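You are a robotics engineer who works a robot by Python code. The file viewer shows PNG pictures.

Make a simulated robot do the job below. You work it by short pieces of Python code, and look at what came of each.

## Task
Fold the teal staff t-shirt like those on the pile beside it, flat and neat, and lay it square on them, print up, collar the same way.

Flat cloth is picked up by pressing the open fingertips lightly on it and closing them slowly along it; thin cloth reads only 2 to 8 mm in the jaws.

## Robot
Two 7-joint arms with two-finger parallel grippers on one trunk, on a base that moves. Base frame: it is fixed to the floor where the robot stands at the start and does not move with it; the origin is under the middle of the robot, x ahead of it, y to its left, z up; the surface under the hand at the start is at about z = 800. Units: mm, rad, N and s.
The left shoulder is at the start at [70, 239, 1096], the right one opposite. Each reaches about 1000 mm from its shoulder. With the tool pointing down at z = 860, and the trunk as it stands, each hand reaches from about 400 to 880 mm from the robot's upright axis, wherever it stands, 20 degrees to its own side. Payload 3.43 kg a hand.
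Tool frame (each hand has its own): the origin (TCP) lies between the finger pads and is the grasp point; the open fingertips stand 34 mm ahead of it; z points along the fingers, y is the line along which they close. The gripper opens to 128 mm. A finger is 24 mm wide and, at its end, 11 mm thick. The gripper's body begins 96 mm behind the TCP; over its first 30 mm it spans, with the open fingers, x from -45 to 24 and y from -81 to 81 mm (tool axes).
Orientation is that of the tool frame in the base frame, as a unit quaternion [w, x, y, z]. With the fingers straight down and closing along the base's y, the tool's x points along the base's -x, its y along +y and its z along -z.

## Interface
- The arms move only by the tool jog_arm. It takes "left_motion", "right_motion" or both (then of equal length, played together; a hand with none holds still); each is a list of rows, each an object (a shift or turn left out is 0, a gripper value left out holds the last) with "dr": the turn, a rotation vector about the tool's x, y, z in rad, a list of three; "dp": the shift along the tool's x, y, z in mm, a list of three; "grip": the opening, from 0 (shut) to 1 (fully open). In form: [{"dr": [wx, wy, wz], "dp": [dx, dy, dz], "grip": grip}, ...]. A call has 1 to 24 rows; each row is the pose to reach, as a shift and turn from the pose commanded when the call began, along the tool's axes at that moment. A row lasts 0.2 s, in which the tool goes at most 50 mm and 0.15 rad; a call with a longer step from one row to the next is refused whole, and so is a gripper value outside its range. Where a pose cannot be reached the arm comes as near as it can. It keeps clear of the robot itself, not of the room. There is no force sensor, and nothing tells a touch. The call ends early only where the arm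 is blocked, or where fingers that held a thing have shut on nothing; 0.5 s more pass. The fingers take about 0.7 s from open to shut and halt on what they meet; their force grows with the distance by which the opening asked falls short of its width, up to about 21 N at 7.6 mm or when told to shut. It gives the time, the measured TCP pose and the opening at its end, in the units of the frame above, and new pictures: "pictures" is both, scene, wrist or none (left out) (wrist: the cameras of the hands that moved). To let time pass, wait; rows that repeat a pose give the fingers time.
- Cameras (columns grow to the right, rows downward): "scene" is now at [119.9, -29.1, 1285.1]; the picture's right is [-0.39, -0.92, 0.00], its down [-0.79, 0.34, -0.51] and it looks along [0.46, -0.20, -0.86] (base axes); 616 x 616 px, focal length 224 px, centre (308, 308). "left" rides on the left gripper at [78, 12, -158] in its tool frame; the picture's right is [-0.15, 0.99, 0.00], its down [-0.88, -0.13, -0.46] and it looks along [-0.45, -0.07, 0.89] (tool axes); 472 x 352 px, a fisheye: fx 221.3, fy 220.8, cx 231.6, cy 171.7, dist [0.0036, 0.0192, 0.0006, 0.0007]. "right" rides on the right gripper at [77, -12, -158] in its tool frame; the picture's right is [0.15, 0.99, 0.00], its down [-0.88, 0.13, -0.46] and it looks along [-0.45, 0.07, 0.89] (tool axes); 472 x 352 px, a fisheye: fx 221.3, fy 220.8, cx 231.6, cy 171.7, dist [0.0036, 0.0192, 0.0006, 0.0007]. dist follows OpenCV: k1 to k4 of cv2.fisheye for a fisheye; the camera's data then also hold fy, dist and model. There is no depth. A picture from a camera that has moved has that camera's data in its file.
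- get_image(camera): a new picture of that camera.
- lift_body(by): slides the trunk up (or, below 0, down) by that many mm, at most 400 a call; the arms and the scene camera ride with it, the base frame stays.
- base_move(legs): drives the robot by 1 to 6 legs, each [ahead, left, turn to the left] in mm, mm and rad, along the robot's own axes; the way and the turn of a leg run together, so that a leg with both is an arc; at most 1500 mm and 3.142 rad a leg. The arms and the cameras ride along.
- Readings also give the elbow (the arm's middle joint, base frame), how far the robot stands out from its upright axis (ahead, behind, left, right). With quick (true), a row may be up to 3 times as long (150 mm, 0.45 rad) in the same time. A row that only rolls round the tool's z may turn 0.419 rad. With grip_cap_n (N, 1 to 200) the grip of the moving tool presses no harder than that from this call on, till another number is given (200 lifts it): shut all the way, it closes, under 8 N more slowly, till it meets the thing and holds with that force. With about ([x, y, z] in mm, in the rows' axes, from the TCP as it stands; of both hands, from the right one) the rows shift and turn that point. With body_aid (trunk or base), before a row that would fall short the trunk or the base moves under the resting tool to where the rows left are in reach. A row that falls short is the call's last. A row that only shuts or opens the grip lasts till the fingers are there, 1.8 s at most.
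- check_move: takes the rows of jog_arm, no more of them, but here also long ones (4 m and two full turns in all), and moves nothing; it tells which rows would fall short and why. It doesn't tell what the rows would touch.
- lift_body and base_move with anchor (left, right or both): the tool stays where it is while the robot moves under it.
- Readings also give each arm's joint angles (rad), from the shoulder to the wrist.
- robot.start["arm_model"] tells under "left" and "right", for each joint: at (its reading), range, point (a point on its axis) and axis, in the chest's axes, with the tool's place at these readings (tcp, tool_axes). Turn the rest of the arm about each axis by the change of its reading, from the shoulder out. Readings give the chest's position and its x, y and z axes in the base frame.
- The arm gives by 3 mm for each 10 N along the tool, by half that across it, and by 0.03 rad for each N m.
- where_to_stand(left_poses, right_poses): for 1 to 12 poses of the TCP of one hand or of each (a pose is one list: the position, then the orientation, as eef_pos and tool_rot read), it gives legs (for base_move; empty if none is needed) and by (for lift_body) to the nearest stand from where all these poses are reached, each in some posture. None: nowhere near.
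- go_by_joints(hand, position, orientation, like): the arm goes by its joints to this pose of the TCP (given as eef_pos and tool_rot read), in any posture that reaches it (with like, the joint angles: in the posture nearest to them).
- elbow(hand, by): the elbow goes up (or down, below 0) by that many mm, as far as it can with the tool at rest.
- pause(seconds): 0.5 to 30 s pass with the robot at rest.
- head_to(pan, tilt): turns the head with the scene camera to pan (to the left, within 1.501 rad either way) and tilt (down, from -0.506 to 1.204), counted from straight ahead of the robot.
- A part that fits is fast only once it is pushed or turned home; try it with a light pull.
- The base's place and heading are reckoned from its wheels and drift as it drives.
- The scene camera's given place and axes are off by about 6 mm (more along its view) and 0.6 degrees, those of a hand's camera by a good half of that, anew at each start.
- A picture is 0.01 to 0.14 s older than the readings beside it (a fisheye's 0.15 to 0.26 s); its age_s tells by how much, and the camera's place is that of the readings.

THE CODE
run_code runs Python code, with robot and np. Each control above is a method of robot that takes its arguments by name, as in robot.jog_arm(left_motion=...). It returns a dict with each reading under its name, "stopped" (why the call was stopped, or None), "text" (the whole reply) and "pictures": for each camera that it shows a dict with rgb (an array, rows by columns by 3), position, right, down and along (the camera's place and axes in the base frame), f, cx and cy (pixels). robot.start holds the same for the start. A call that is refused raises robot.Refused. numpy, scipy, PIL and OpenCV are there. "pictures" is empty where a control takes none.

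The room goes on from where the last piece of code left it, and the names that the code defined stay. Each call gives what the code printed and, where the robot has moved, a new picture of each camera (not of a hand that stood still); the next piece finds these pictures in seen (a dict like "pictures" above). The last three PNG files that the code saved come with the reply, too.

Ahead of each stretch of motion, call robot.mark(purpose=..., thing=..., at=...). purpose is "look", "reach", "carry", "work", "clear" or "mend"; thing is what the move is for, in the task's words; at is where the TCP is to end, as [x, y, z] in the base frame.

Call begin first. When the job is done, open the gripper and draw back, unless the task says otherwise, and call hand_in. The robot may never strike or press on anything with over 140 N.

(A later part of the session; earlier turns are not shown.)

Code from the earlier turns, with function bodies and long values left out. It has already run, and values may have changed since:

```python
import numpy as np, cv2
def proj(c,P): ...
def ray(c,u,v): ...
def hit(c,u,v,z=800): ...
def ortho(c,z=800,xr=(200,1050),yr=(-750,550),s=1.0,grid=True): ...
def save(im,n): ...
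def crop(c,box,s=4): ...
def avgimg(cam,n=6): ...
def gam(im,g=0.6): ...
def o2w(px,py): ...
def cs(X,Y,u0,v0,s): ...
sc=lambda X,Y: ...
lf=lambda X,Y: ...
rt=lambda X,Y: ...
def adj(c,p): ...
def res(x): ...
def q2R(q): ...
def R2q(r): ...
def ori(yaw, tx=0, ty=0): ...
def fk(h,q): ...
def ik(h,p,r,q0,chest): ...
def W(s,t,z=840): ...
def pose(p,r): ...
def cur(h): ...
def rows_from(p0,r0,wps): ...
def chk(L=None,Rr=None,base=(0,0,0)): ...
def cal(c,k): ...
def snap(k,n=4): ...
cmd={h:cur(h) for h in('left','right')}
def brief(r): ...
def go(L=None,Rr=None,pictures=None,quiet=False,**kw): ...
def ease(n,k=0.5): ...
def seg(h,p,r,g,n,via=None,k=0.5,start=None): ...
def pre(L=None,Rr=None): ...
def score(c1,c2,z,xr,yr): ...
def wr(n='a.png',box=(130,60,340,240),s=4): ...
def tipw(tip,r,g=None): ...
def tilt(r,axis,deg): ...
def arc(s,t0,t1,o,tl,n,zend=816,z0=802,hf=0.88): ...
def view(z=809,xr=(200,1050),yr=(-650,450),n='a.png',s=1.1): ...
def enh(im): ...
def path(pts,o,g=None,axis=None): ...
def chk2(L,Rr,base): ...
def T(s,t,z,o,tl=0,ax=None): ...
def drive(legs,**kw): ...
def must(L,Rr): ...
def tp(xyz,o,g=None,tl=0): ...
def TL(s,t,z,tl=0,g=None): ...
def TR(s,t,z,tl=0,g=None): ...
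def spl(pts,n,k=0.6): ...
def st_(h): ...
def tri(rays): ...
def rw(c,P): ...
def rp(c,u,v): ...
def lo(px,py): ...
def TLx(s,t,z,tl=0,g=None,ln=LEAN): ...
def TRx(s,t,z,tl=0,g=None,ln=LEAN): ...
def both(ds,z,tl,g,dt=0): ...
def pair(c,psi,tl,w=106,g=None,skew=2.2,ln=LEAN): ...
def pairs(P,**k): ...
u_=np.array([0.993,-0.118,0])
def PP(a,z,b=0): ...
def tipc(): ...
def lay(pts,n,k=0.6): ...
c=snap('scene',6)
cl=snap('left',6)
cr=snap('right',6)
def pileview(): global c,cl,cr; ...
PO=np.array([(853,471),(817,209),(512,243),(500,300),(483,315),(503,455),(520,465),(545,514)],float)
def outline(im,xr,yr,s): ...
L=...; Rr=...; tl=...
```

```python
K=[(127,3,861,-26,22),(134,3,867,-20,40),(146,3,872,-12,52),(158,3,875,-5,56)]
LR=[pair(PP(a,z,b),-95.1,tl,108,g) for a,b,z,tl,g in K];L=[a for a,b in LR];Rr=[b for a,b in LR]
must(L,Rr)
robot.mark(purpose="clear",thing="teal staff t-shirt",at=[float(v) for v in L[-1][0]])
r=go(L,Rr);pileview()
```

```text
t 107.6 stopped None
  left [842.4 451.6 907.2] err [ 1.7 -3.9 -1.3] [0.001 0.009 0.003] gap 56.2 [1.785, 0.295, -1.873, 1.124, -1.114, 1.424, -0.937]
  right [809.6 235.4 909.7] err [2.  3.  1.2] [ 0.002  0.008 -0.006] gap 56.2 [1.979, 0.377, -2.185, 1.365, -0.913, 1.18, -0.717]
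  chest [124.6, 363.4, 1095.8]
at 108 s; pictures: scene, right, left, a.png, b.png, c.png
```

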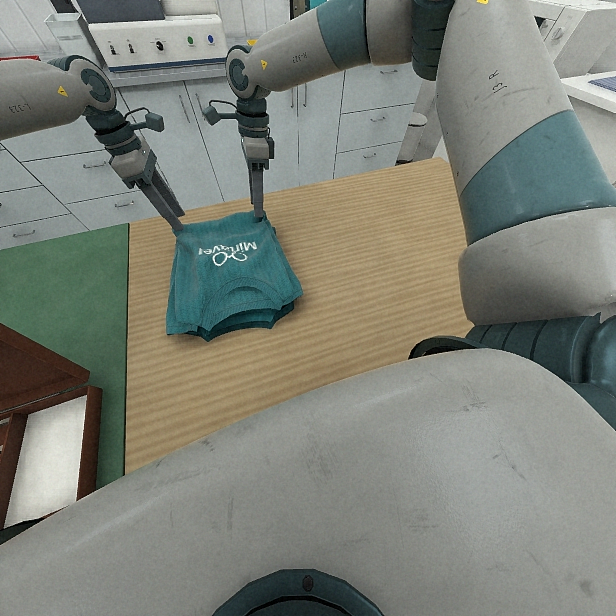

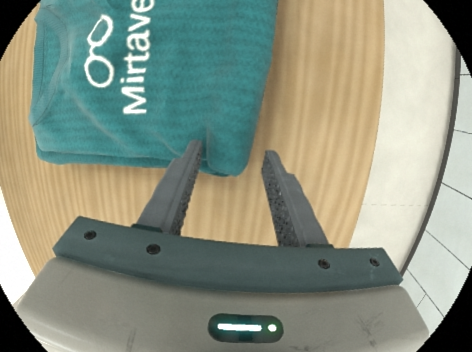

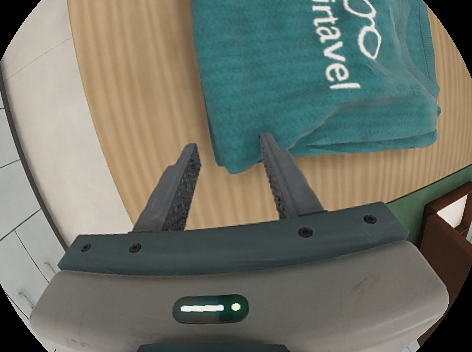

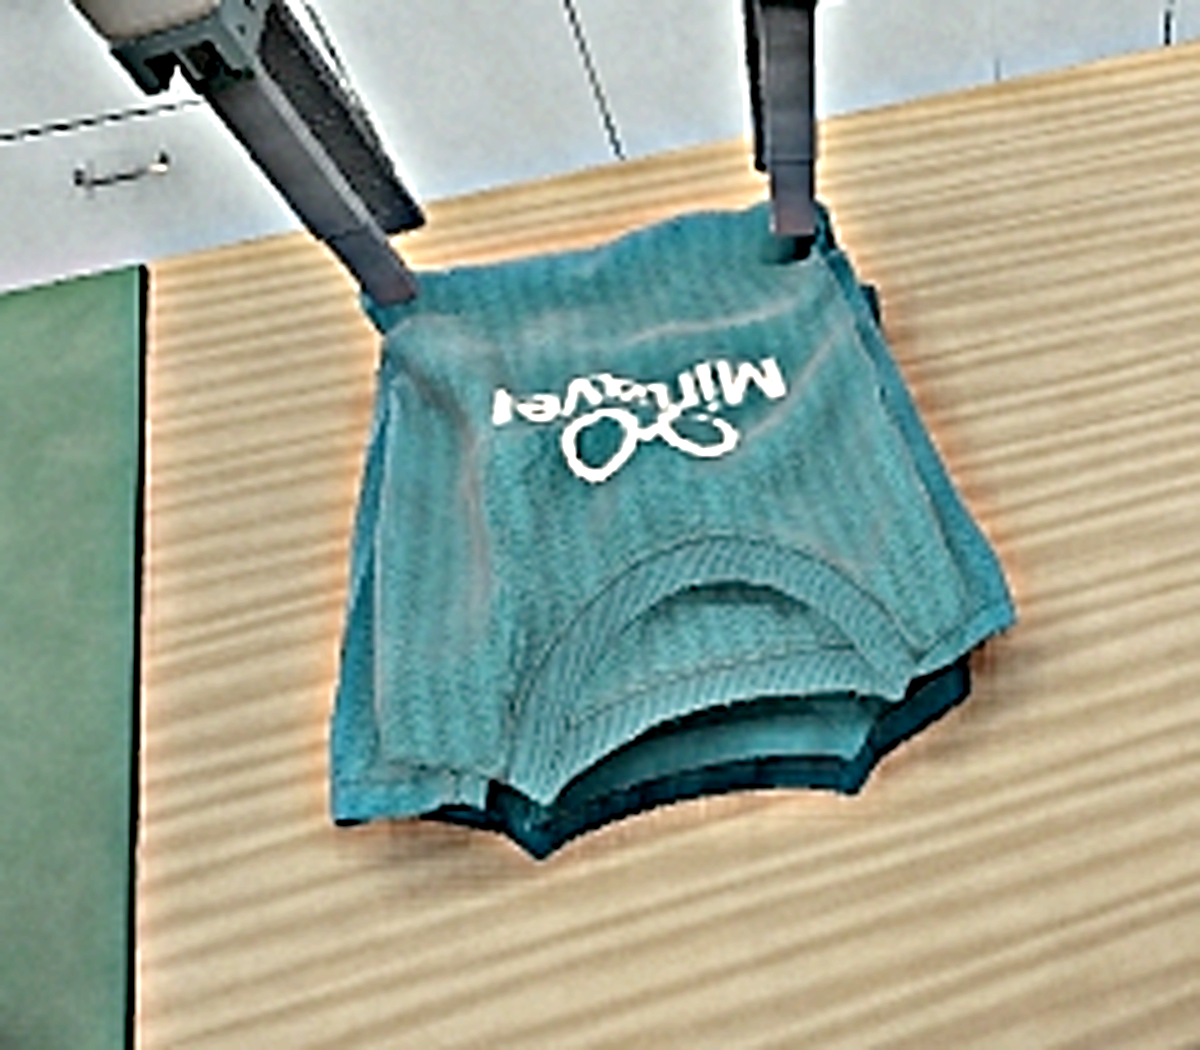

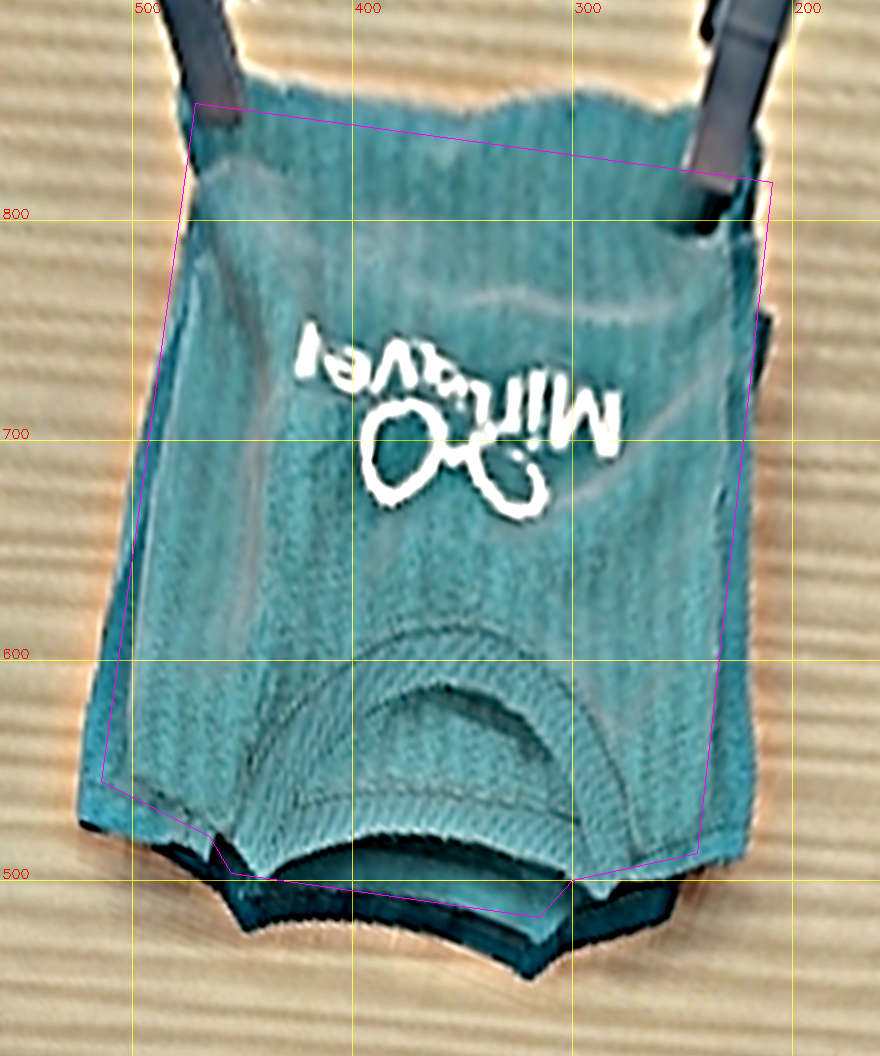

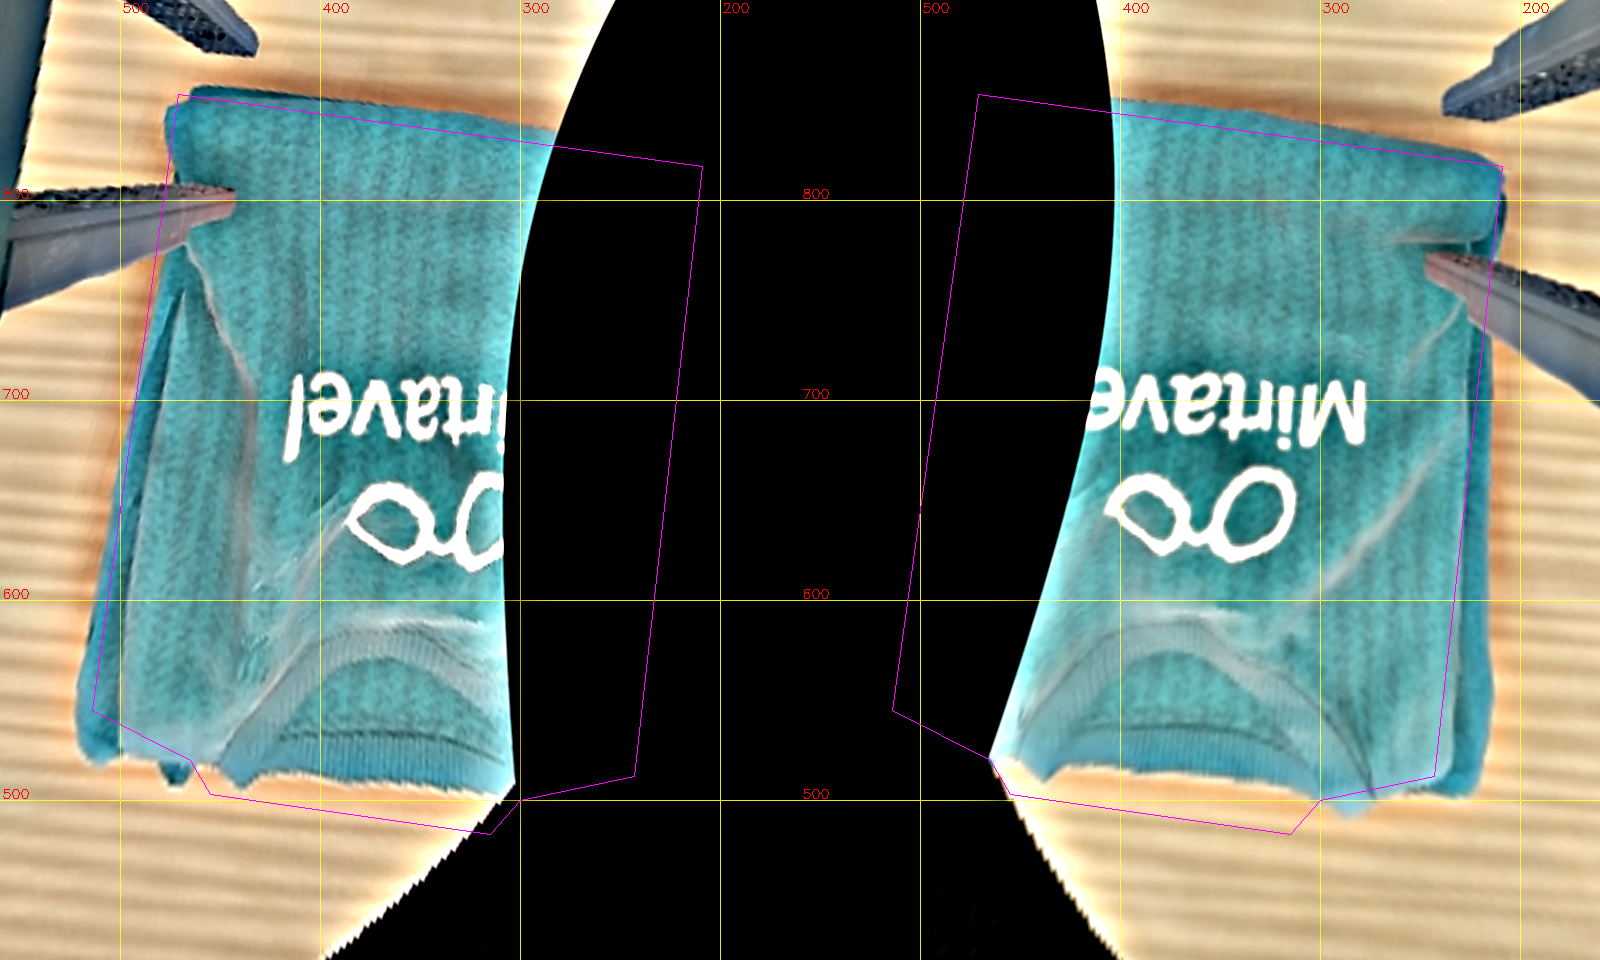

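```python
c=snap('scene',12);cl=snap('left',10);cr=snap('right',10);V8=dict(scene=c,left=cl,right=cr)
so=lambda px,py:[900-py/2.2,560-px/2.2,850]
lo=lambda px,py:[900-py/2,560-px/2,845]
ro=lambda px,py:[900-py/2,560-(px-800)/2,845]
F={'bridge':(so(457,460),lo(445,545),ro(1200,532)),
'l top':(so(313,326),lo(298,376),None),'M':(so(608,455),None,ro(1358,441)),
'lensL':(so(402,452),lo(392,522),ro(1148,514)),
'neck':(so(458,628),lo(395,628),ro(1170,625)),
'colL':(so(262,876),lo(241,787),ro(1047,782)),'colR':(so(603,896),None,ro(1350,817)),
'hemL':(so(80,820),lo(85,758),None),'hemR':(so(748,855),None,ro(1478,793)),
'backseam':(so(430,788),lo(400,733),ro(1175,723))}
for n,f in F.items():
    print(n,tri([rw(k,p) for k,p in zip((c,cl,cr),f) if p is not None]))
def sweep(cams_,xr,yr,zs,s=1.0,sig=7):
    sc=[]
    for z in zs:
        I=[];M=[]
        for k in cams_:
            o=ortho(k,z,xr,yr,s,False).astype(np.float32);g=o.mean(2)
            M.append(((o[...,1]>o[...,0]+12)|(g>170)&(abs(o[...,0]-o[...,2])<35)).astype(np.float32))
            g=cv2.GaussianBlur(g,(0,0),0.8)-cv2.GaussianBlur(g,(0,0),4);I.append(g)
        B=lambda a:cv2.GaussianBlur(a,(0,0),sig)
        n=B(I[0]*I[1])/np.sqrt(B(I[0]**2)*B(I[1]**2)+1e-3);sc.append(n*M[0]*M[1])
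    sc=np.array(sc);return zs[sc.argmax(0)],sc.max(0)
zs=np.arange(835,905,1.)
H,Q=sweep((cl,cr),(490,860),(280,430),zs)
for i in range(10,370,20): print(860-i,' '.join(f'{H[i,j]:.0f}({Q[i,j]:.1f})' for j in range(20,150,20)))
```

```text
bridge (array([660.7, 349.1, 879.8]), [1.8, 2.3, 1.1])
l top (array([726.3, 411.5, 871.5]), [1.9, 1.9])
M (array([686.5, 282.8, 856.4]), [1.5, 1.5])
lensL (array([667., 372., 877.]), [2.6, 3.1, 0.7])
neck (array([605.4, 361.5, 862.5]), [10.3, 3.8, 6.7])
colL (array([505.1, 440.2, 843.3]), [2.4, 0.7, 2.2])
colR (array([494.5, 285.3, 847.1]), [0.3, 0.3])
hemL (array([525.9, 519.3, 850.1]), [3.9, 3.9])
hemR (array([510.8, 221.4, 850.6]), [1.2, 1.2])
backseam (array([543.3, 365.4, 850.8]), [1.9, 4.5, 5.4])
850 835(0.0) 835(0.4) 835(0.0) 835(0.0) 835(0.0) 835(0.0) 835(-0.0)
830 835(0.0) 868(0.3) 869(0.7) 867(0.8) 872(0.5) 877(0.4) 852(0.3)
810 835(-0.0) 864(0.5) 843(0.7) 868(0.7) 871(0.4) 876(0.5) 848(0.3)
790 835(-0.0) 862(0.5) 862(0.8) 860(0.8) 861(0.6) 869(0.4) 838(-0.0)
770 835(-0.0) 863(0.5) 864(0.7) 859(0.9) 859(0.8) 860(0.3) 835(0.0)
750 838(0.4) 864(0.5) 869(0.7) 862(0.8) 835(0.5) 854(0.2) 835(-0.0)
730 844(0.1) 869(0.7) 873(0.9) 864(0.8) 862(0.9) 855(0.3) 835(-0.0)
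710 846(0.3) 871(0.8) 874(0.9) 866(0.6) 863(0.9) 842(0.5) 835(-0.0)
690 848(0.4) 883(0.7) 884(1.0) 881(0.7) 863(0.8) 841(0.6) 835(0.0)
670 849(0.4) 881(0.3) 880(0.6) 883(0.9) 880(0.6) 839(0.1) 835(0.0)
650 858(0.3) 872(0.8) 879(0.7) 883(0.9) 878(0.7) 849(0.1) 835(0.0)
630 880(0.5) 868(0.6) 879(0.8) 880(0.8) 889(0.3) 849(-0.0) 835(-0.0)
610 887(0.3) 863(0.7) 871(0.7) 869(0.6) 835(0.4) 836(0.1) 835(0.0)
590 862(0.7) 860(0.6) 901(0.8) 900(0.5) 867(0.2) 841(0.5) 835(0.0)
570 860(0.4) 871(0.5) 887(0.7) 850(0.7) 855(0.4) 841(0.2) 835(-0.0)
550 869(0.4) 860(0.1) 872(0.3) 845(0.1) 850(0.2) 840(0.2) 835(-0.0)
530 855(-0.0) 857(-0.0) 858(-0.0) 859(-0.0) 861(-0.0) 846(0.2) 835(-0.0)
510 840(0.0) 843(0.0) 843(0.0) 844(-0.0) 835(0.1) 835(0.1) 835(0.0)
at 108 s; pictures: none, as the robot has not moved
```

```python
oV=ori(-96.8)
eL=pair(PP(20,1000,90),-95.1,0,108,None,ln=25)[0]
up=tipw([668,362,905],oV,38/128);dn=tipw([664,362,851],oV,38/128)
Rr=seg('right',up[0],oV,38/128,8,via=[770,290,975],k=0.5)
Rr+=seg('right',dn[0],oV,38/128,4,k=0.9,start=(up[0],oV,38/128))
L=seg('left',eL[0],eL[1],56/128,10,via=[810,540,1010],k=0.3);L+=[L[-1]]*2
must(L,Rr)
robot.mark(purpose="work",thing="teal staff t-shirt, pat it flat",at=[float(v) for v in dn[0]])
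r=go(L,Rr)
```

```text
t 111.4 stopped None
  left [ 714.5  565.2 1028.9] err [ 2.3 -2.9 -1.9] [-0.005  0.008  0.002] gap 56.2 [1.946, 0.831, -1.724, 1.7, -0.974, 1.367, -0.859]
  right [664.7 364.5 887.4] err [0.7 2.5 2.4] [ 0.001  0.011 -0.008] gap 38.5 [2.147, 0.124, -2.251, 1.813, -1.042, 0.925, -0.15]
  chest [123.4, 365.0, 1095.6]
at 111 s; pictures: scene, right, left
```

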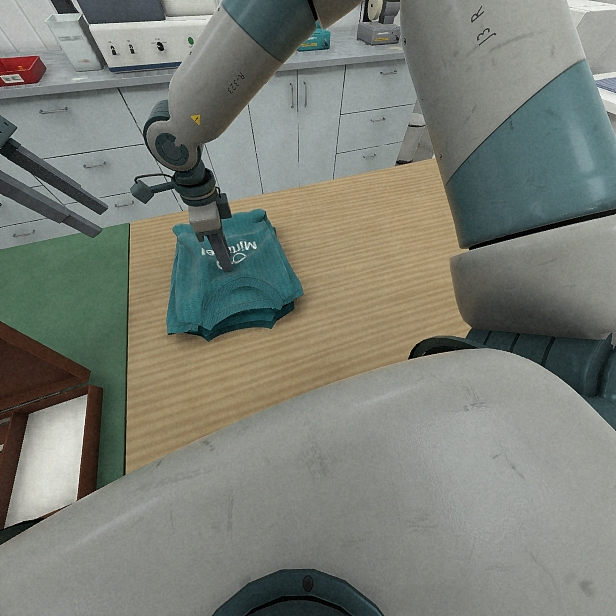

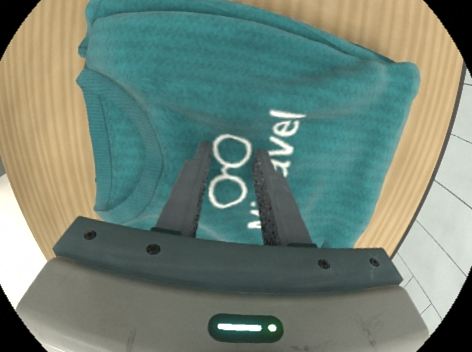

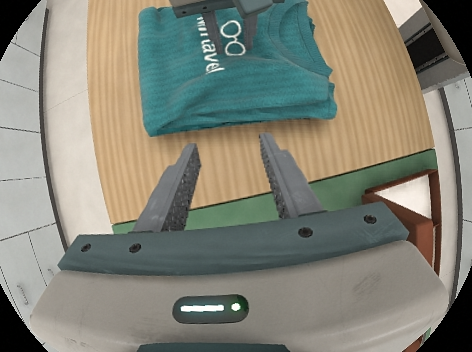

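```python
oV2=tilt(oV,u_,18)
up=tipw([662,265,945],oV2)
Rr=seg('right',up[0],oV2,None,7,via=[664,362,975],k=0.6);must(None,Rr)
robot.mark(purpose="clear",thing="teal staff t-shirt",at=[float(v) for v in up[0]])
r=go(None,Rr);pileview()
print(cl['position'],cr['position'])
H,Q=sweep((cl,cr),(490,860),(220,520),zs,sig=8)
for i in range(10,370,20): print(860-i,' '.join(f'{H[i,j]:.0f}' if Q[i,j]>0.5 else ' . ' for j in range(10,300,20)))
```

```text
t 114.3 stopped None
  left [ 714.6  564.6 1028.9] err [ 2.4 -3.5 -1.9] [-0.005  0.008  0.002] gap 56.2 [1.958, 0.831, -1.745, 1.7, -0.965, 1.356, -0.866]
  right [661.3 255.6 978.2] err [0.5 1.  0.9] [ 0.002  0.012 -0.007] gap 38.5 [2.251, 0.602, -2.192, 1.998, -0.995, 0.892, -0.389]
  chest [123.3, 364.2, 1095.9]
[ 703.574  564.689 1203.947] [ 653.738  279.74  1152.25 ]
850  .   .   .  844 853 849  .   .   .   .   .   .   .   .   . 
830  .   .   .  874 859 859 856 853 851 862 866 863 861  .   . 
810  .   .   .   .  871  .  869 866 865  .  876 877 862 846 866
790  .   .   .   .   .  864 862 860 858 843  .   .   .  861  . 
770  .   .   .   .   .  876 863 897 857 857 859 860 861 861  . 
750  .   .  863  .   .  875 864 850 860 863  .   .  861 847  . 
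730  .  842 864  .   .   .  867 869 873 861 863 860 859  .   . 
710  .   .  866  .  838  .  867 869 886 861 862 859 859  .   . 
690  .   .   .   .  881 879 867 868  .  861 862 859 859  .   . 
670  .   .   .   .  884  .  869 868 871 870 866 861 858  .   . 
650  .   .   .  873  .   .  866 863 873 871 867  .   .   .   . 
630  .   .   .   .  861 879 864 862 874 872 870  .   .   .   . 
610  .  859  .   .   .   .  865 866 869 874  .   .   .   .   . 
590  .   .   .   .   .   .  860 863 869 873  .   .   .   .   . 
570  .   .   .   .   .   .  863 848 863 866  .   .   .   .   . 
550  .  861  .   .   .  850 849 849 849 851 868  .   .   .   . 
530  .   .  849  .  851 850 852 842 835  .   .   .   .   .   . 
510  .   .   .   .  844  .   .  835  .   .  863  .   .   .   .
at 114 s; pictures: scene, right, a.png, b.png, c.png
```

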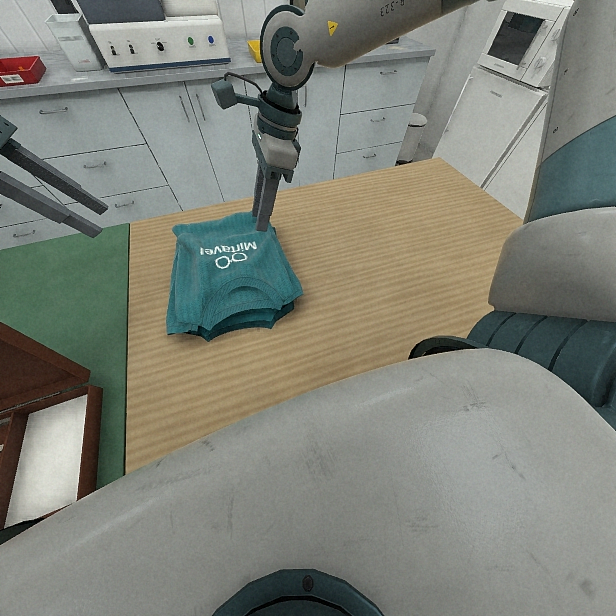

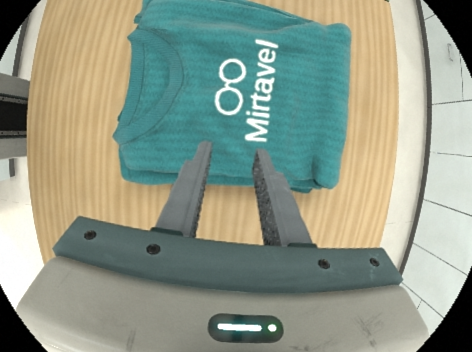

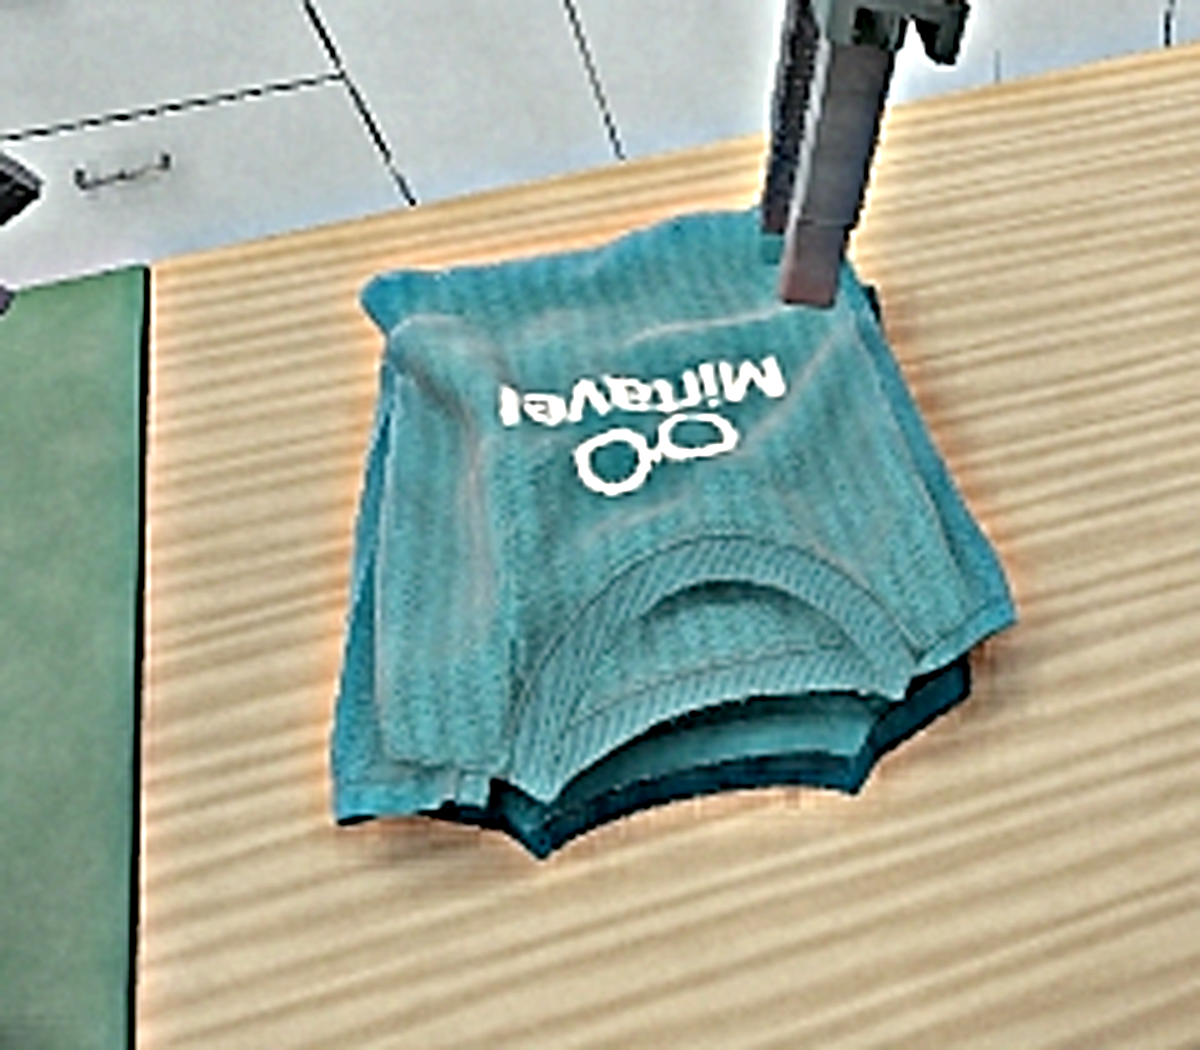

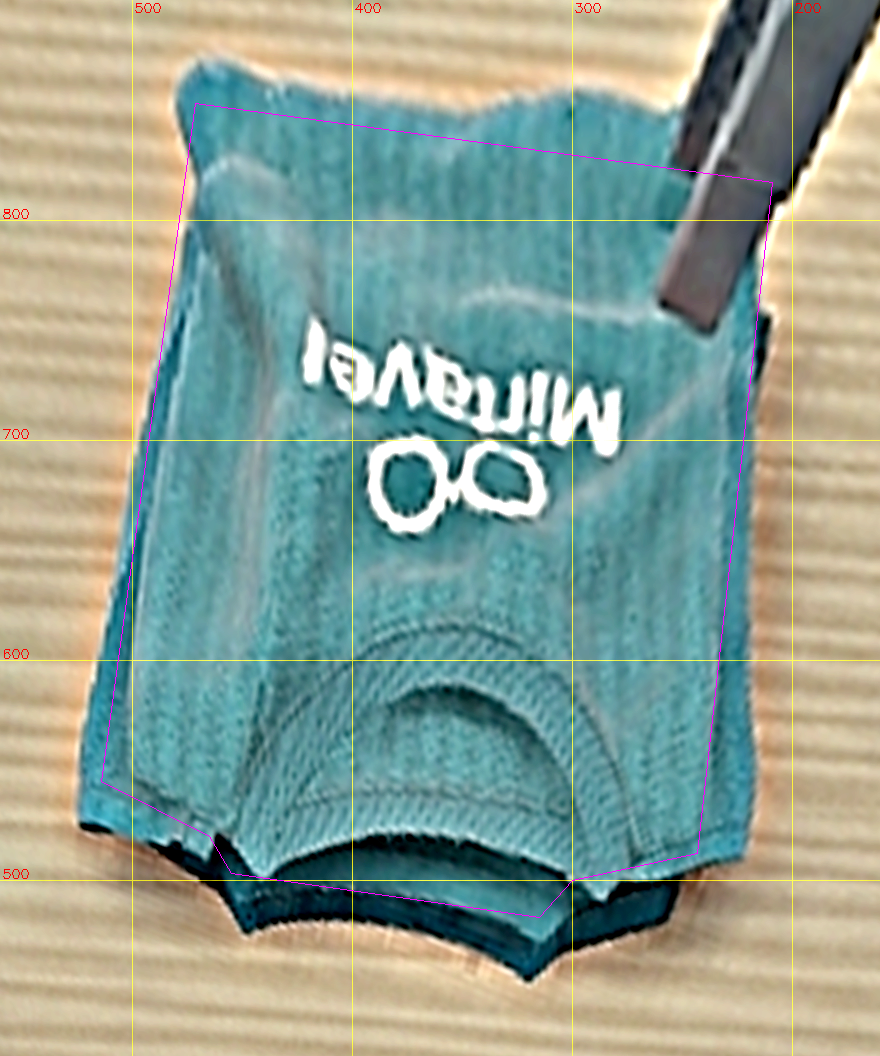

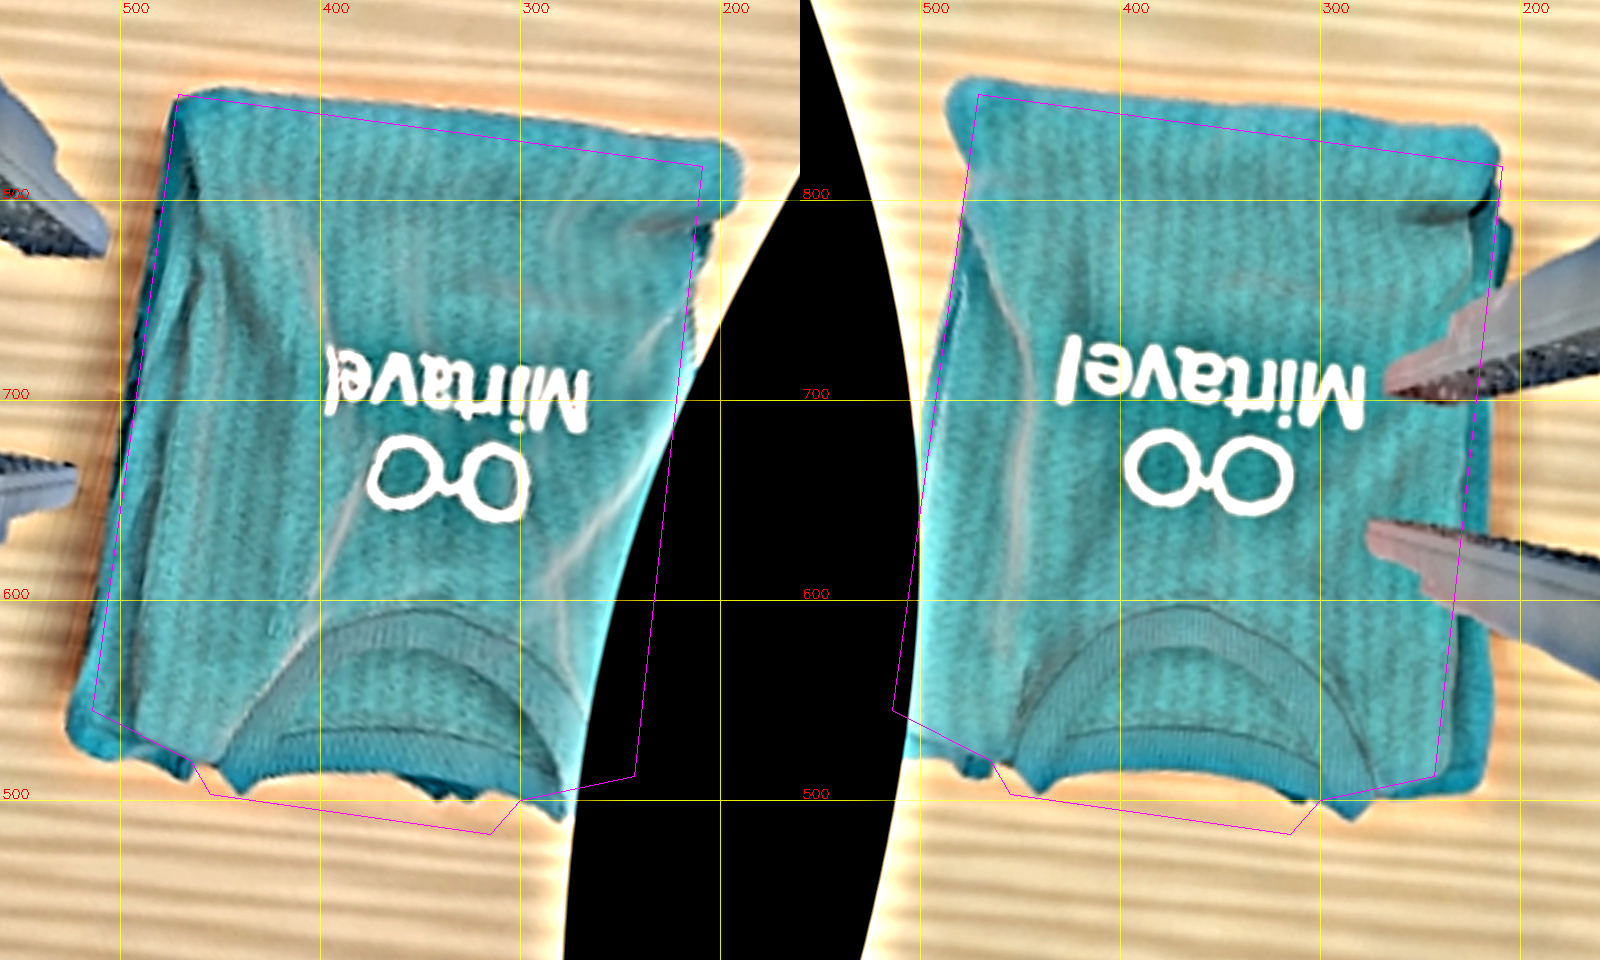

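```python
def sweep3(cs3,xr,yr,zs,sig=7):
    sc=[]
    for z in zs:
        I=[];M=[]
        for k in cs3:
            o=ortho(k,z,xr,yr,1,False).astype(np.float32);g=o.mean(2)
            m=((o[...,1]>o[...,0]+12)|(g>170)&(abs(o[...,0]-o[...,2])<35)).astype(np.float32);M.append(m)
            I.append(cv2.GaussianBlur(g,(0,0),1.0)-cv2.GaussianBlur(g,(0,0),5))
        B=lambda a:cv2.GaussianBlur(a,(0,0),sig);t=0
        for i,j in((0,1),(0,2),(1,2)):
            t=t+B(I[i]*I[j])/np.sqrt(B(I[i]**2)*B(I[j]**2)+1e-3)*M[i]*M[j]
        sc.append(t)
    sc=np.array(sc);return zs[sc.argmax(0)],sc.max(0)
c=snap('scene',16);cl=snap('left',12);cr=snap('right',12)
H,Q=sweep3((c,cl,cr),(490,860),(210,520),np.arange(840,895,1.))
print('    ',' '.join(f'{520-j}' for j in range(10,310,15)))
for i in range(10,370,15): print(860-i,'',' '.join(f'{H[i,j]-838:3.0f}' if Q[i,j]>0.7 else '  .' for j in range(10,310,15)))
save(enh(crop(cl,(120,0,350,150),5)),'a.png');save(enh(crop(cr,(100,0,370,210),4)),'b.png')
```

```text
510 495 480 465 450 435 420 405 390 375 360 345 330 315 300 285 270 255 240 225
850    .   .   .   .  21   3   3   3   2   4   .   .   .   .   .   .   .   .   .   .
835    .   .   .  19  25  23  21  19  18  16  16  18  21  25   8   .   .   .   .   .
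820    .   .   .  17  35  34  19  19  18  15  14  13  17  23  30  31  30  31  31  31
805    .   .   .  17   .  32  32  30  29  28  27  27  12  15  22  23   .  26   .   .
790    .   .   3   7   .  22  28  26  24   8  21  20   5  27  11  36   .  20   .   .
775    .   .   4  24  38  25  19  25  25  25  22  19  19  21   7  22  23  23   .   .
760    .   .   5  15  40  26  38  22  27  27  22   7  56  56  21  21  22  53   .   .
745    .   .   5  26  38  42  41   .  27  28  26  26  27  12  28  12  11   .   .   .
730    .   .   5  27  37  42  26  28  28  31  28  23  22  25  24  21  20  13  32   .
715    .   5   5  28  24  44  42  29  29  31  30  23  23  25  23  22  21   .   .   .
700    .   5   6   2  22  44  43  41  29  30  30  23  23  25  23  22  21   .   .   .
685    .   .   4  27  22  45  42  41  30  29  29  33  26  25  24  21  21  38  12   8
670    .   .  33  13  23  48  45  32  32  30  30  34  30  28  27  21  21  33   4   2
655    .   .  29  12  23   .  24  28  25  24  27  34  34  30  29   .  40   .   2   .
640    .   4  27  25   .  43  42  23  24  23  25  35  34  33  31   .  10   .   .   .
625    .   2   2  25  13  40  40  41  14  25  22  35  35  34   .   9   .   .   .   .
610    .   2   2  26  14   .  20   7  28  27  28  35  37  23   9   9  27  13   .   .
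595    .   2   2  14  16  18  19  21  24  26  27  32  33  33   .  12  22   8   .   .
580    .   .   .  16  31  37  21  21  15  19  22  24  25  32  32  13  19   3   .   .
565    .   .   .  17  29   .  21   .  11  11  11  25  25  26  19  16  15   .   .   .
550    .  22   .  13  25  25   .  12  13  12  12  12  26  27  14   .  12   .   .   .
535    .  22  20  20   .   .  13  27  29  12  13  13  14  15  28  26   9   .   .   .
520    .   .   2   .   .   .  16   7   9   9   6   .   .  32  26   .   .   .   .   .
505    .   .   .   .   .   .   .   .   .   .   .   .   .   .  20   .   .   .   .   .
at 114 s; pictures: a.png, b.png
```

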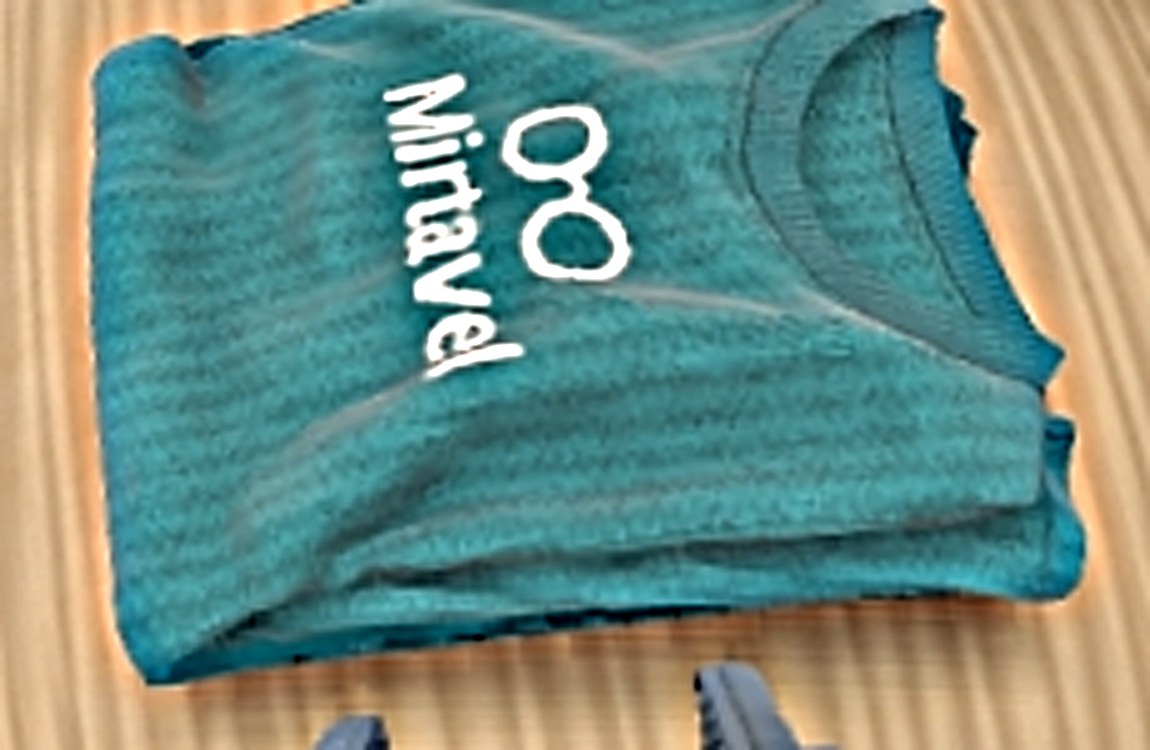

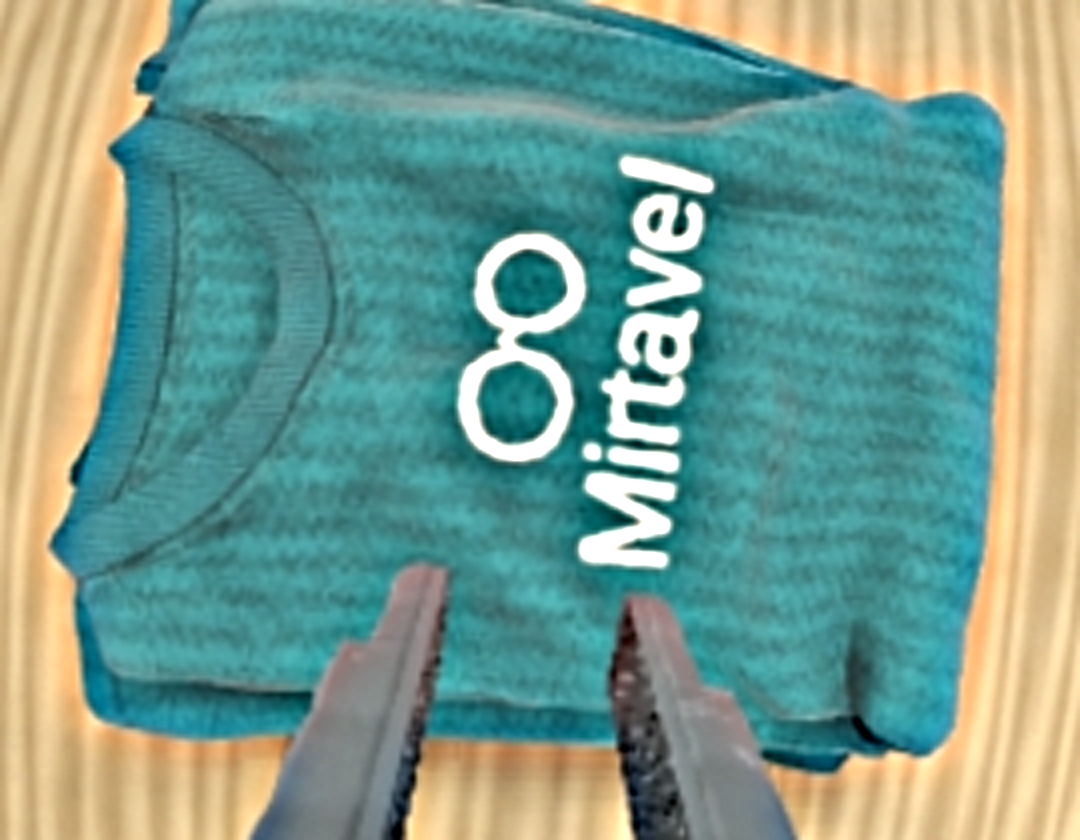

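```python
oV=ori(86)
up=tipw([694,426,905],oV);dn=tipw([694,435,850],oV)
L=seg('left',up[0],oV,72/128,8,via=[698,440,1000],k=0.5)
L+=seg('left',dn[0],oV,None,4,k=0.9,start=(up[0],oV,72/128))
eR=tipw([650,185,1000],cmd['right'][1])
Rr=seg('right',eR[0],eR[1],None,6,k=0.6);Rr+=[Rr[-1]]*6
must(L,Rr)
robot.mark(purpose="work",thing="teal staff t-shirt, pat it flat",at=[float(v) for v in dn[0]])
r=go(L,Rr)
oV2=tilt(oV,u_,-22)
up=tipw([690,520,985],oV2)
L=seg('left',up[0],oV2,None,8,via=[694,435,1000],k=0.6);must(L,None)
robot.mark(purpose="clear",thing="teal staff t-shirt",at=[float(v) for v in up[0]])
r=go(L,None);pileview()
c=snap('scene',16);cl=snap('left',12);cr=snap('right',12)
H,Q=sweep3((c,cl,cr),(490,860),(210,520),np.arange(840,895,1.))
print('    ',' '.join(f'{520-j}' for j in range(10,310,15)))
for i in range(10,370,15): print(860-i,'',' '.join(f'{H[i,j]-838:3.0f}' if Q[i,j]>0.8 else '  .' for j in range(10,310,15)))
```

```text
t 118.3 stopped None
  left [695.4 431.2 883.6] err [ 1.4 -3.8 -0.4] [-0.001  0.013  0.002] gap 72.2 [1.916, 0.387, -1.977, 1.803, -1.306, 1.232, -0.337]
  right [ 649.5  175.8 1033.2] err [0.7 1.2 0.9] [ 0.002  0.012 -0.005] gap 38.5 [2.361, 0.785, -2.182, 1.993, -0.92, 1.082, -0.529]
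  chest [123.1, 362.8, 1095.5]
t 121.2 stopped None
  left [ 693.6  529.6 1015.4] err [ 2.1 -3.  -1.1] [-0.002  0.011  0.001] gap 72.2 [1.983, 0.787, -1.78, 1.806, -1.014, 1.288, -0.686]
  right [ 649.7  176.1 1033.2] err [0.9 1.5 0.9] [ 0.002  0.012 -0.005] gap 38.5 [2.36, 0.787, -2.183, 1.991, -0.92, 1.082, -0.529]
  chest [123.0, 363.6, 1095.8]
     510 495 480 465 450 435 420 405 390 375 360 345 330 315 300 285 270 255 240 225
850    .   .   .   .  22   4   3   4   8   5   .   .   .   .   .   .   .   .   .   .
835    .   .   .  24  26  23  22  20  18  17  16  18  22  24  22  18   .   .   .   .
820    .   .   .   5   8   5   4  34  18  16  15  51  36  25  27  29  30  35  35  28
805    .   .   .   .   .  33  32  29  30  29  28  28   .  37  23  24  27  30  35  25
790    .   .   .   .  45   .  25  24  49  23  22  20  47   .  16  18  21  22  22  26
775    .   .   .   .  42   .  24  49  49  25  22  44  45   .   .  22  23  22  22  26
760    .   .   .  20  40   .  48  49  37  22   .  45  45  45  46  47  23  11   .   .
745    .   .   .   .   .   .  47  29  30  32   .  25  26  14  47  13  13  14  17   5
730    .   .   .   .   .  18  29  29  29  32  31  23  23  27  26  22  19  14   6   .
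715    .   .   .   .   .  32  32  28  28  31  32  23  24  15  17  22  22   .  29   .
700    .   .   .   .   .  35  34  28  28  30  31  24  23  14  25  22  22   .  20   .
685    .   .   .   .  24   .  34  28  28  30  31   .  27  25  25  22  22   .  16   .
670    .   .   .   .   .  45  20  27  27  29  34  37  29  27  27  21  21  17  14   .
655    .   .   .   .   .   .  20  24  23  23  31  36  35  31  30   .   7  13  13   .
640    .   .   .   .   .   .  19   .  22  23  25  35  35  33  33   .  11  12  12   .
625    .  29   .   .  13  39  17  15   .   .   .  35  36  35  23   .   9  12   6   .
610    .   .   .   .  11  39   .   .   .  27  28  33  36  22   .  56   9   .   .   .
595    .   .   .   .  10   .   .  21  24  26  27  31  32  33   .  16  21  19   .   .
580    .   .   .   .   .  39  33  21  15  20  21  24  25  31  31  52   .  16   .   .
565    .   .   .   .   .   .  22   .  11  11  12  24  24  22  30  19  17   .   .   .
550    .   .   .   .   .   .   .  13  13  12  12  13  25  25  28  48  29   .   .   .
535    .   .   .   .   .   .  13   .  29  13  13  13  14  15   .  27  27   .   .   .
520    .   .   .   .   .   .  17   7   9   8   .   .   .  33  34   .   .   .   .   .
505    .   .   .   .   .   .   .   .   .   .   .   .   .  10  30   .   .   .   .   .
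at 121 s; pictures: scene, right, left, a.png, b.png, c.png
```

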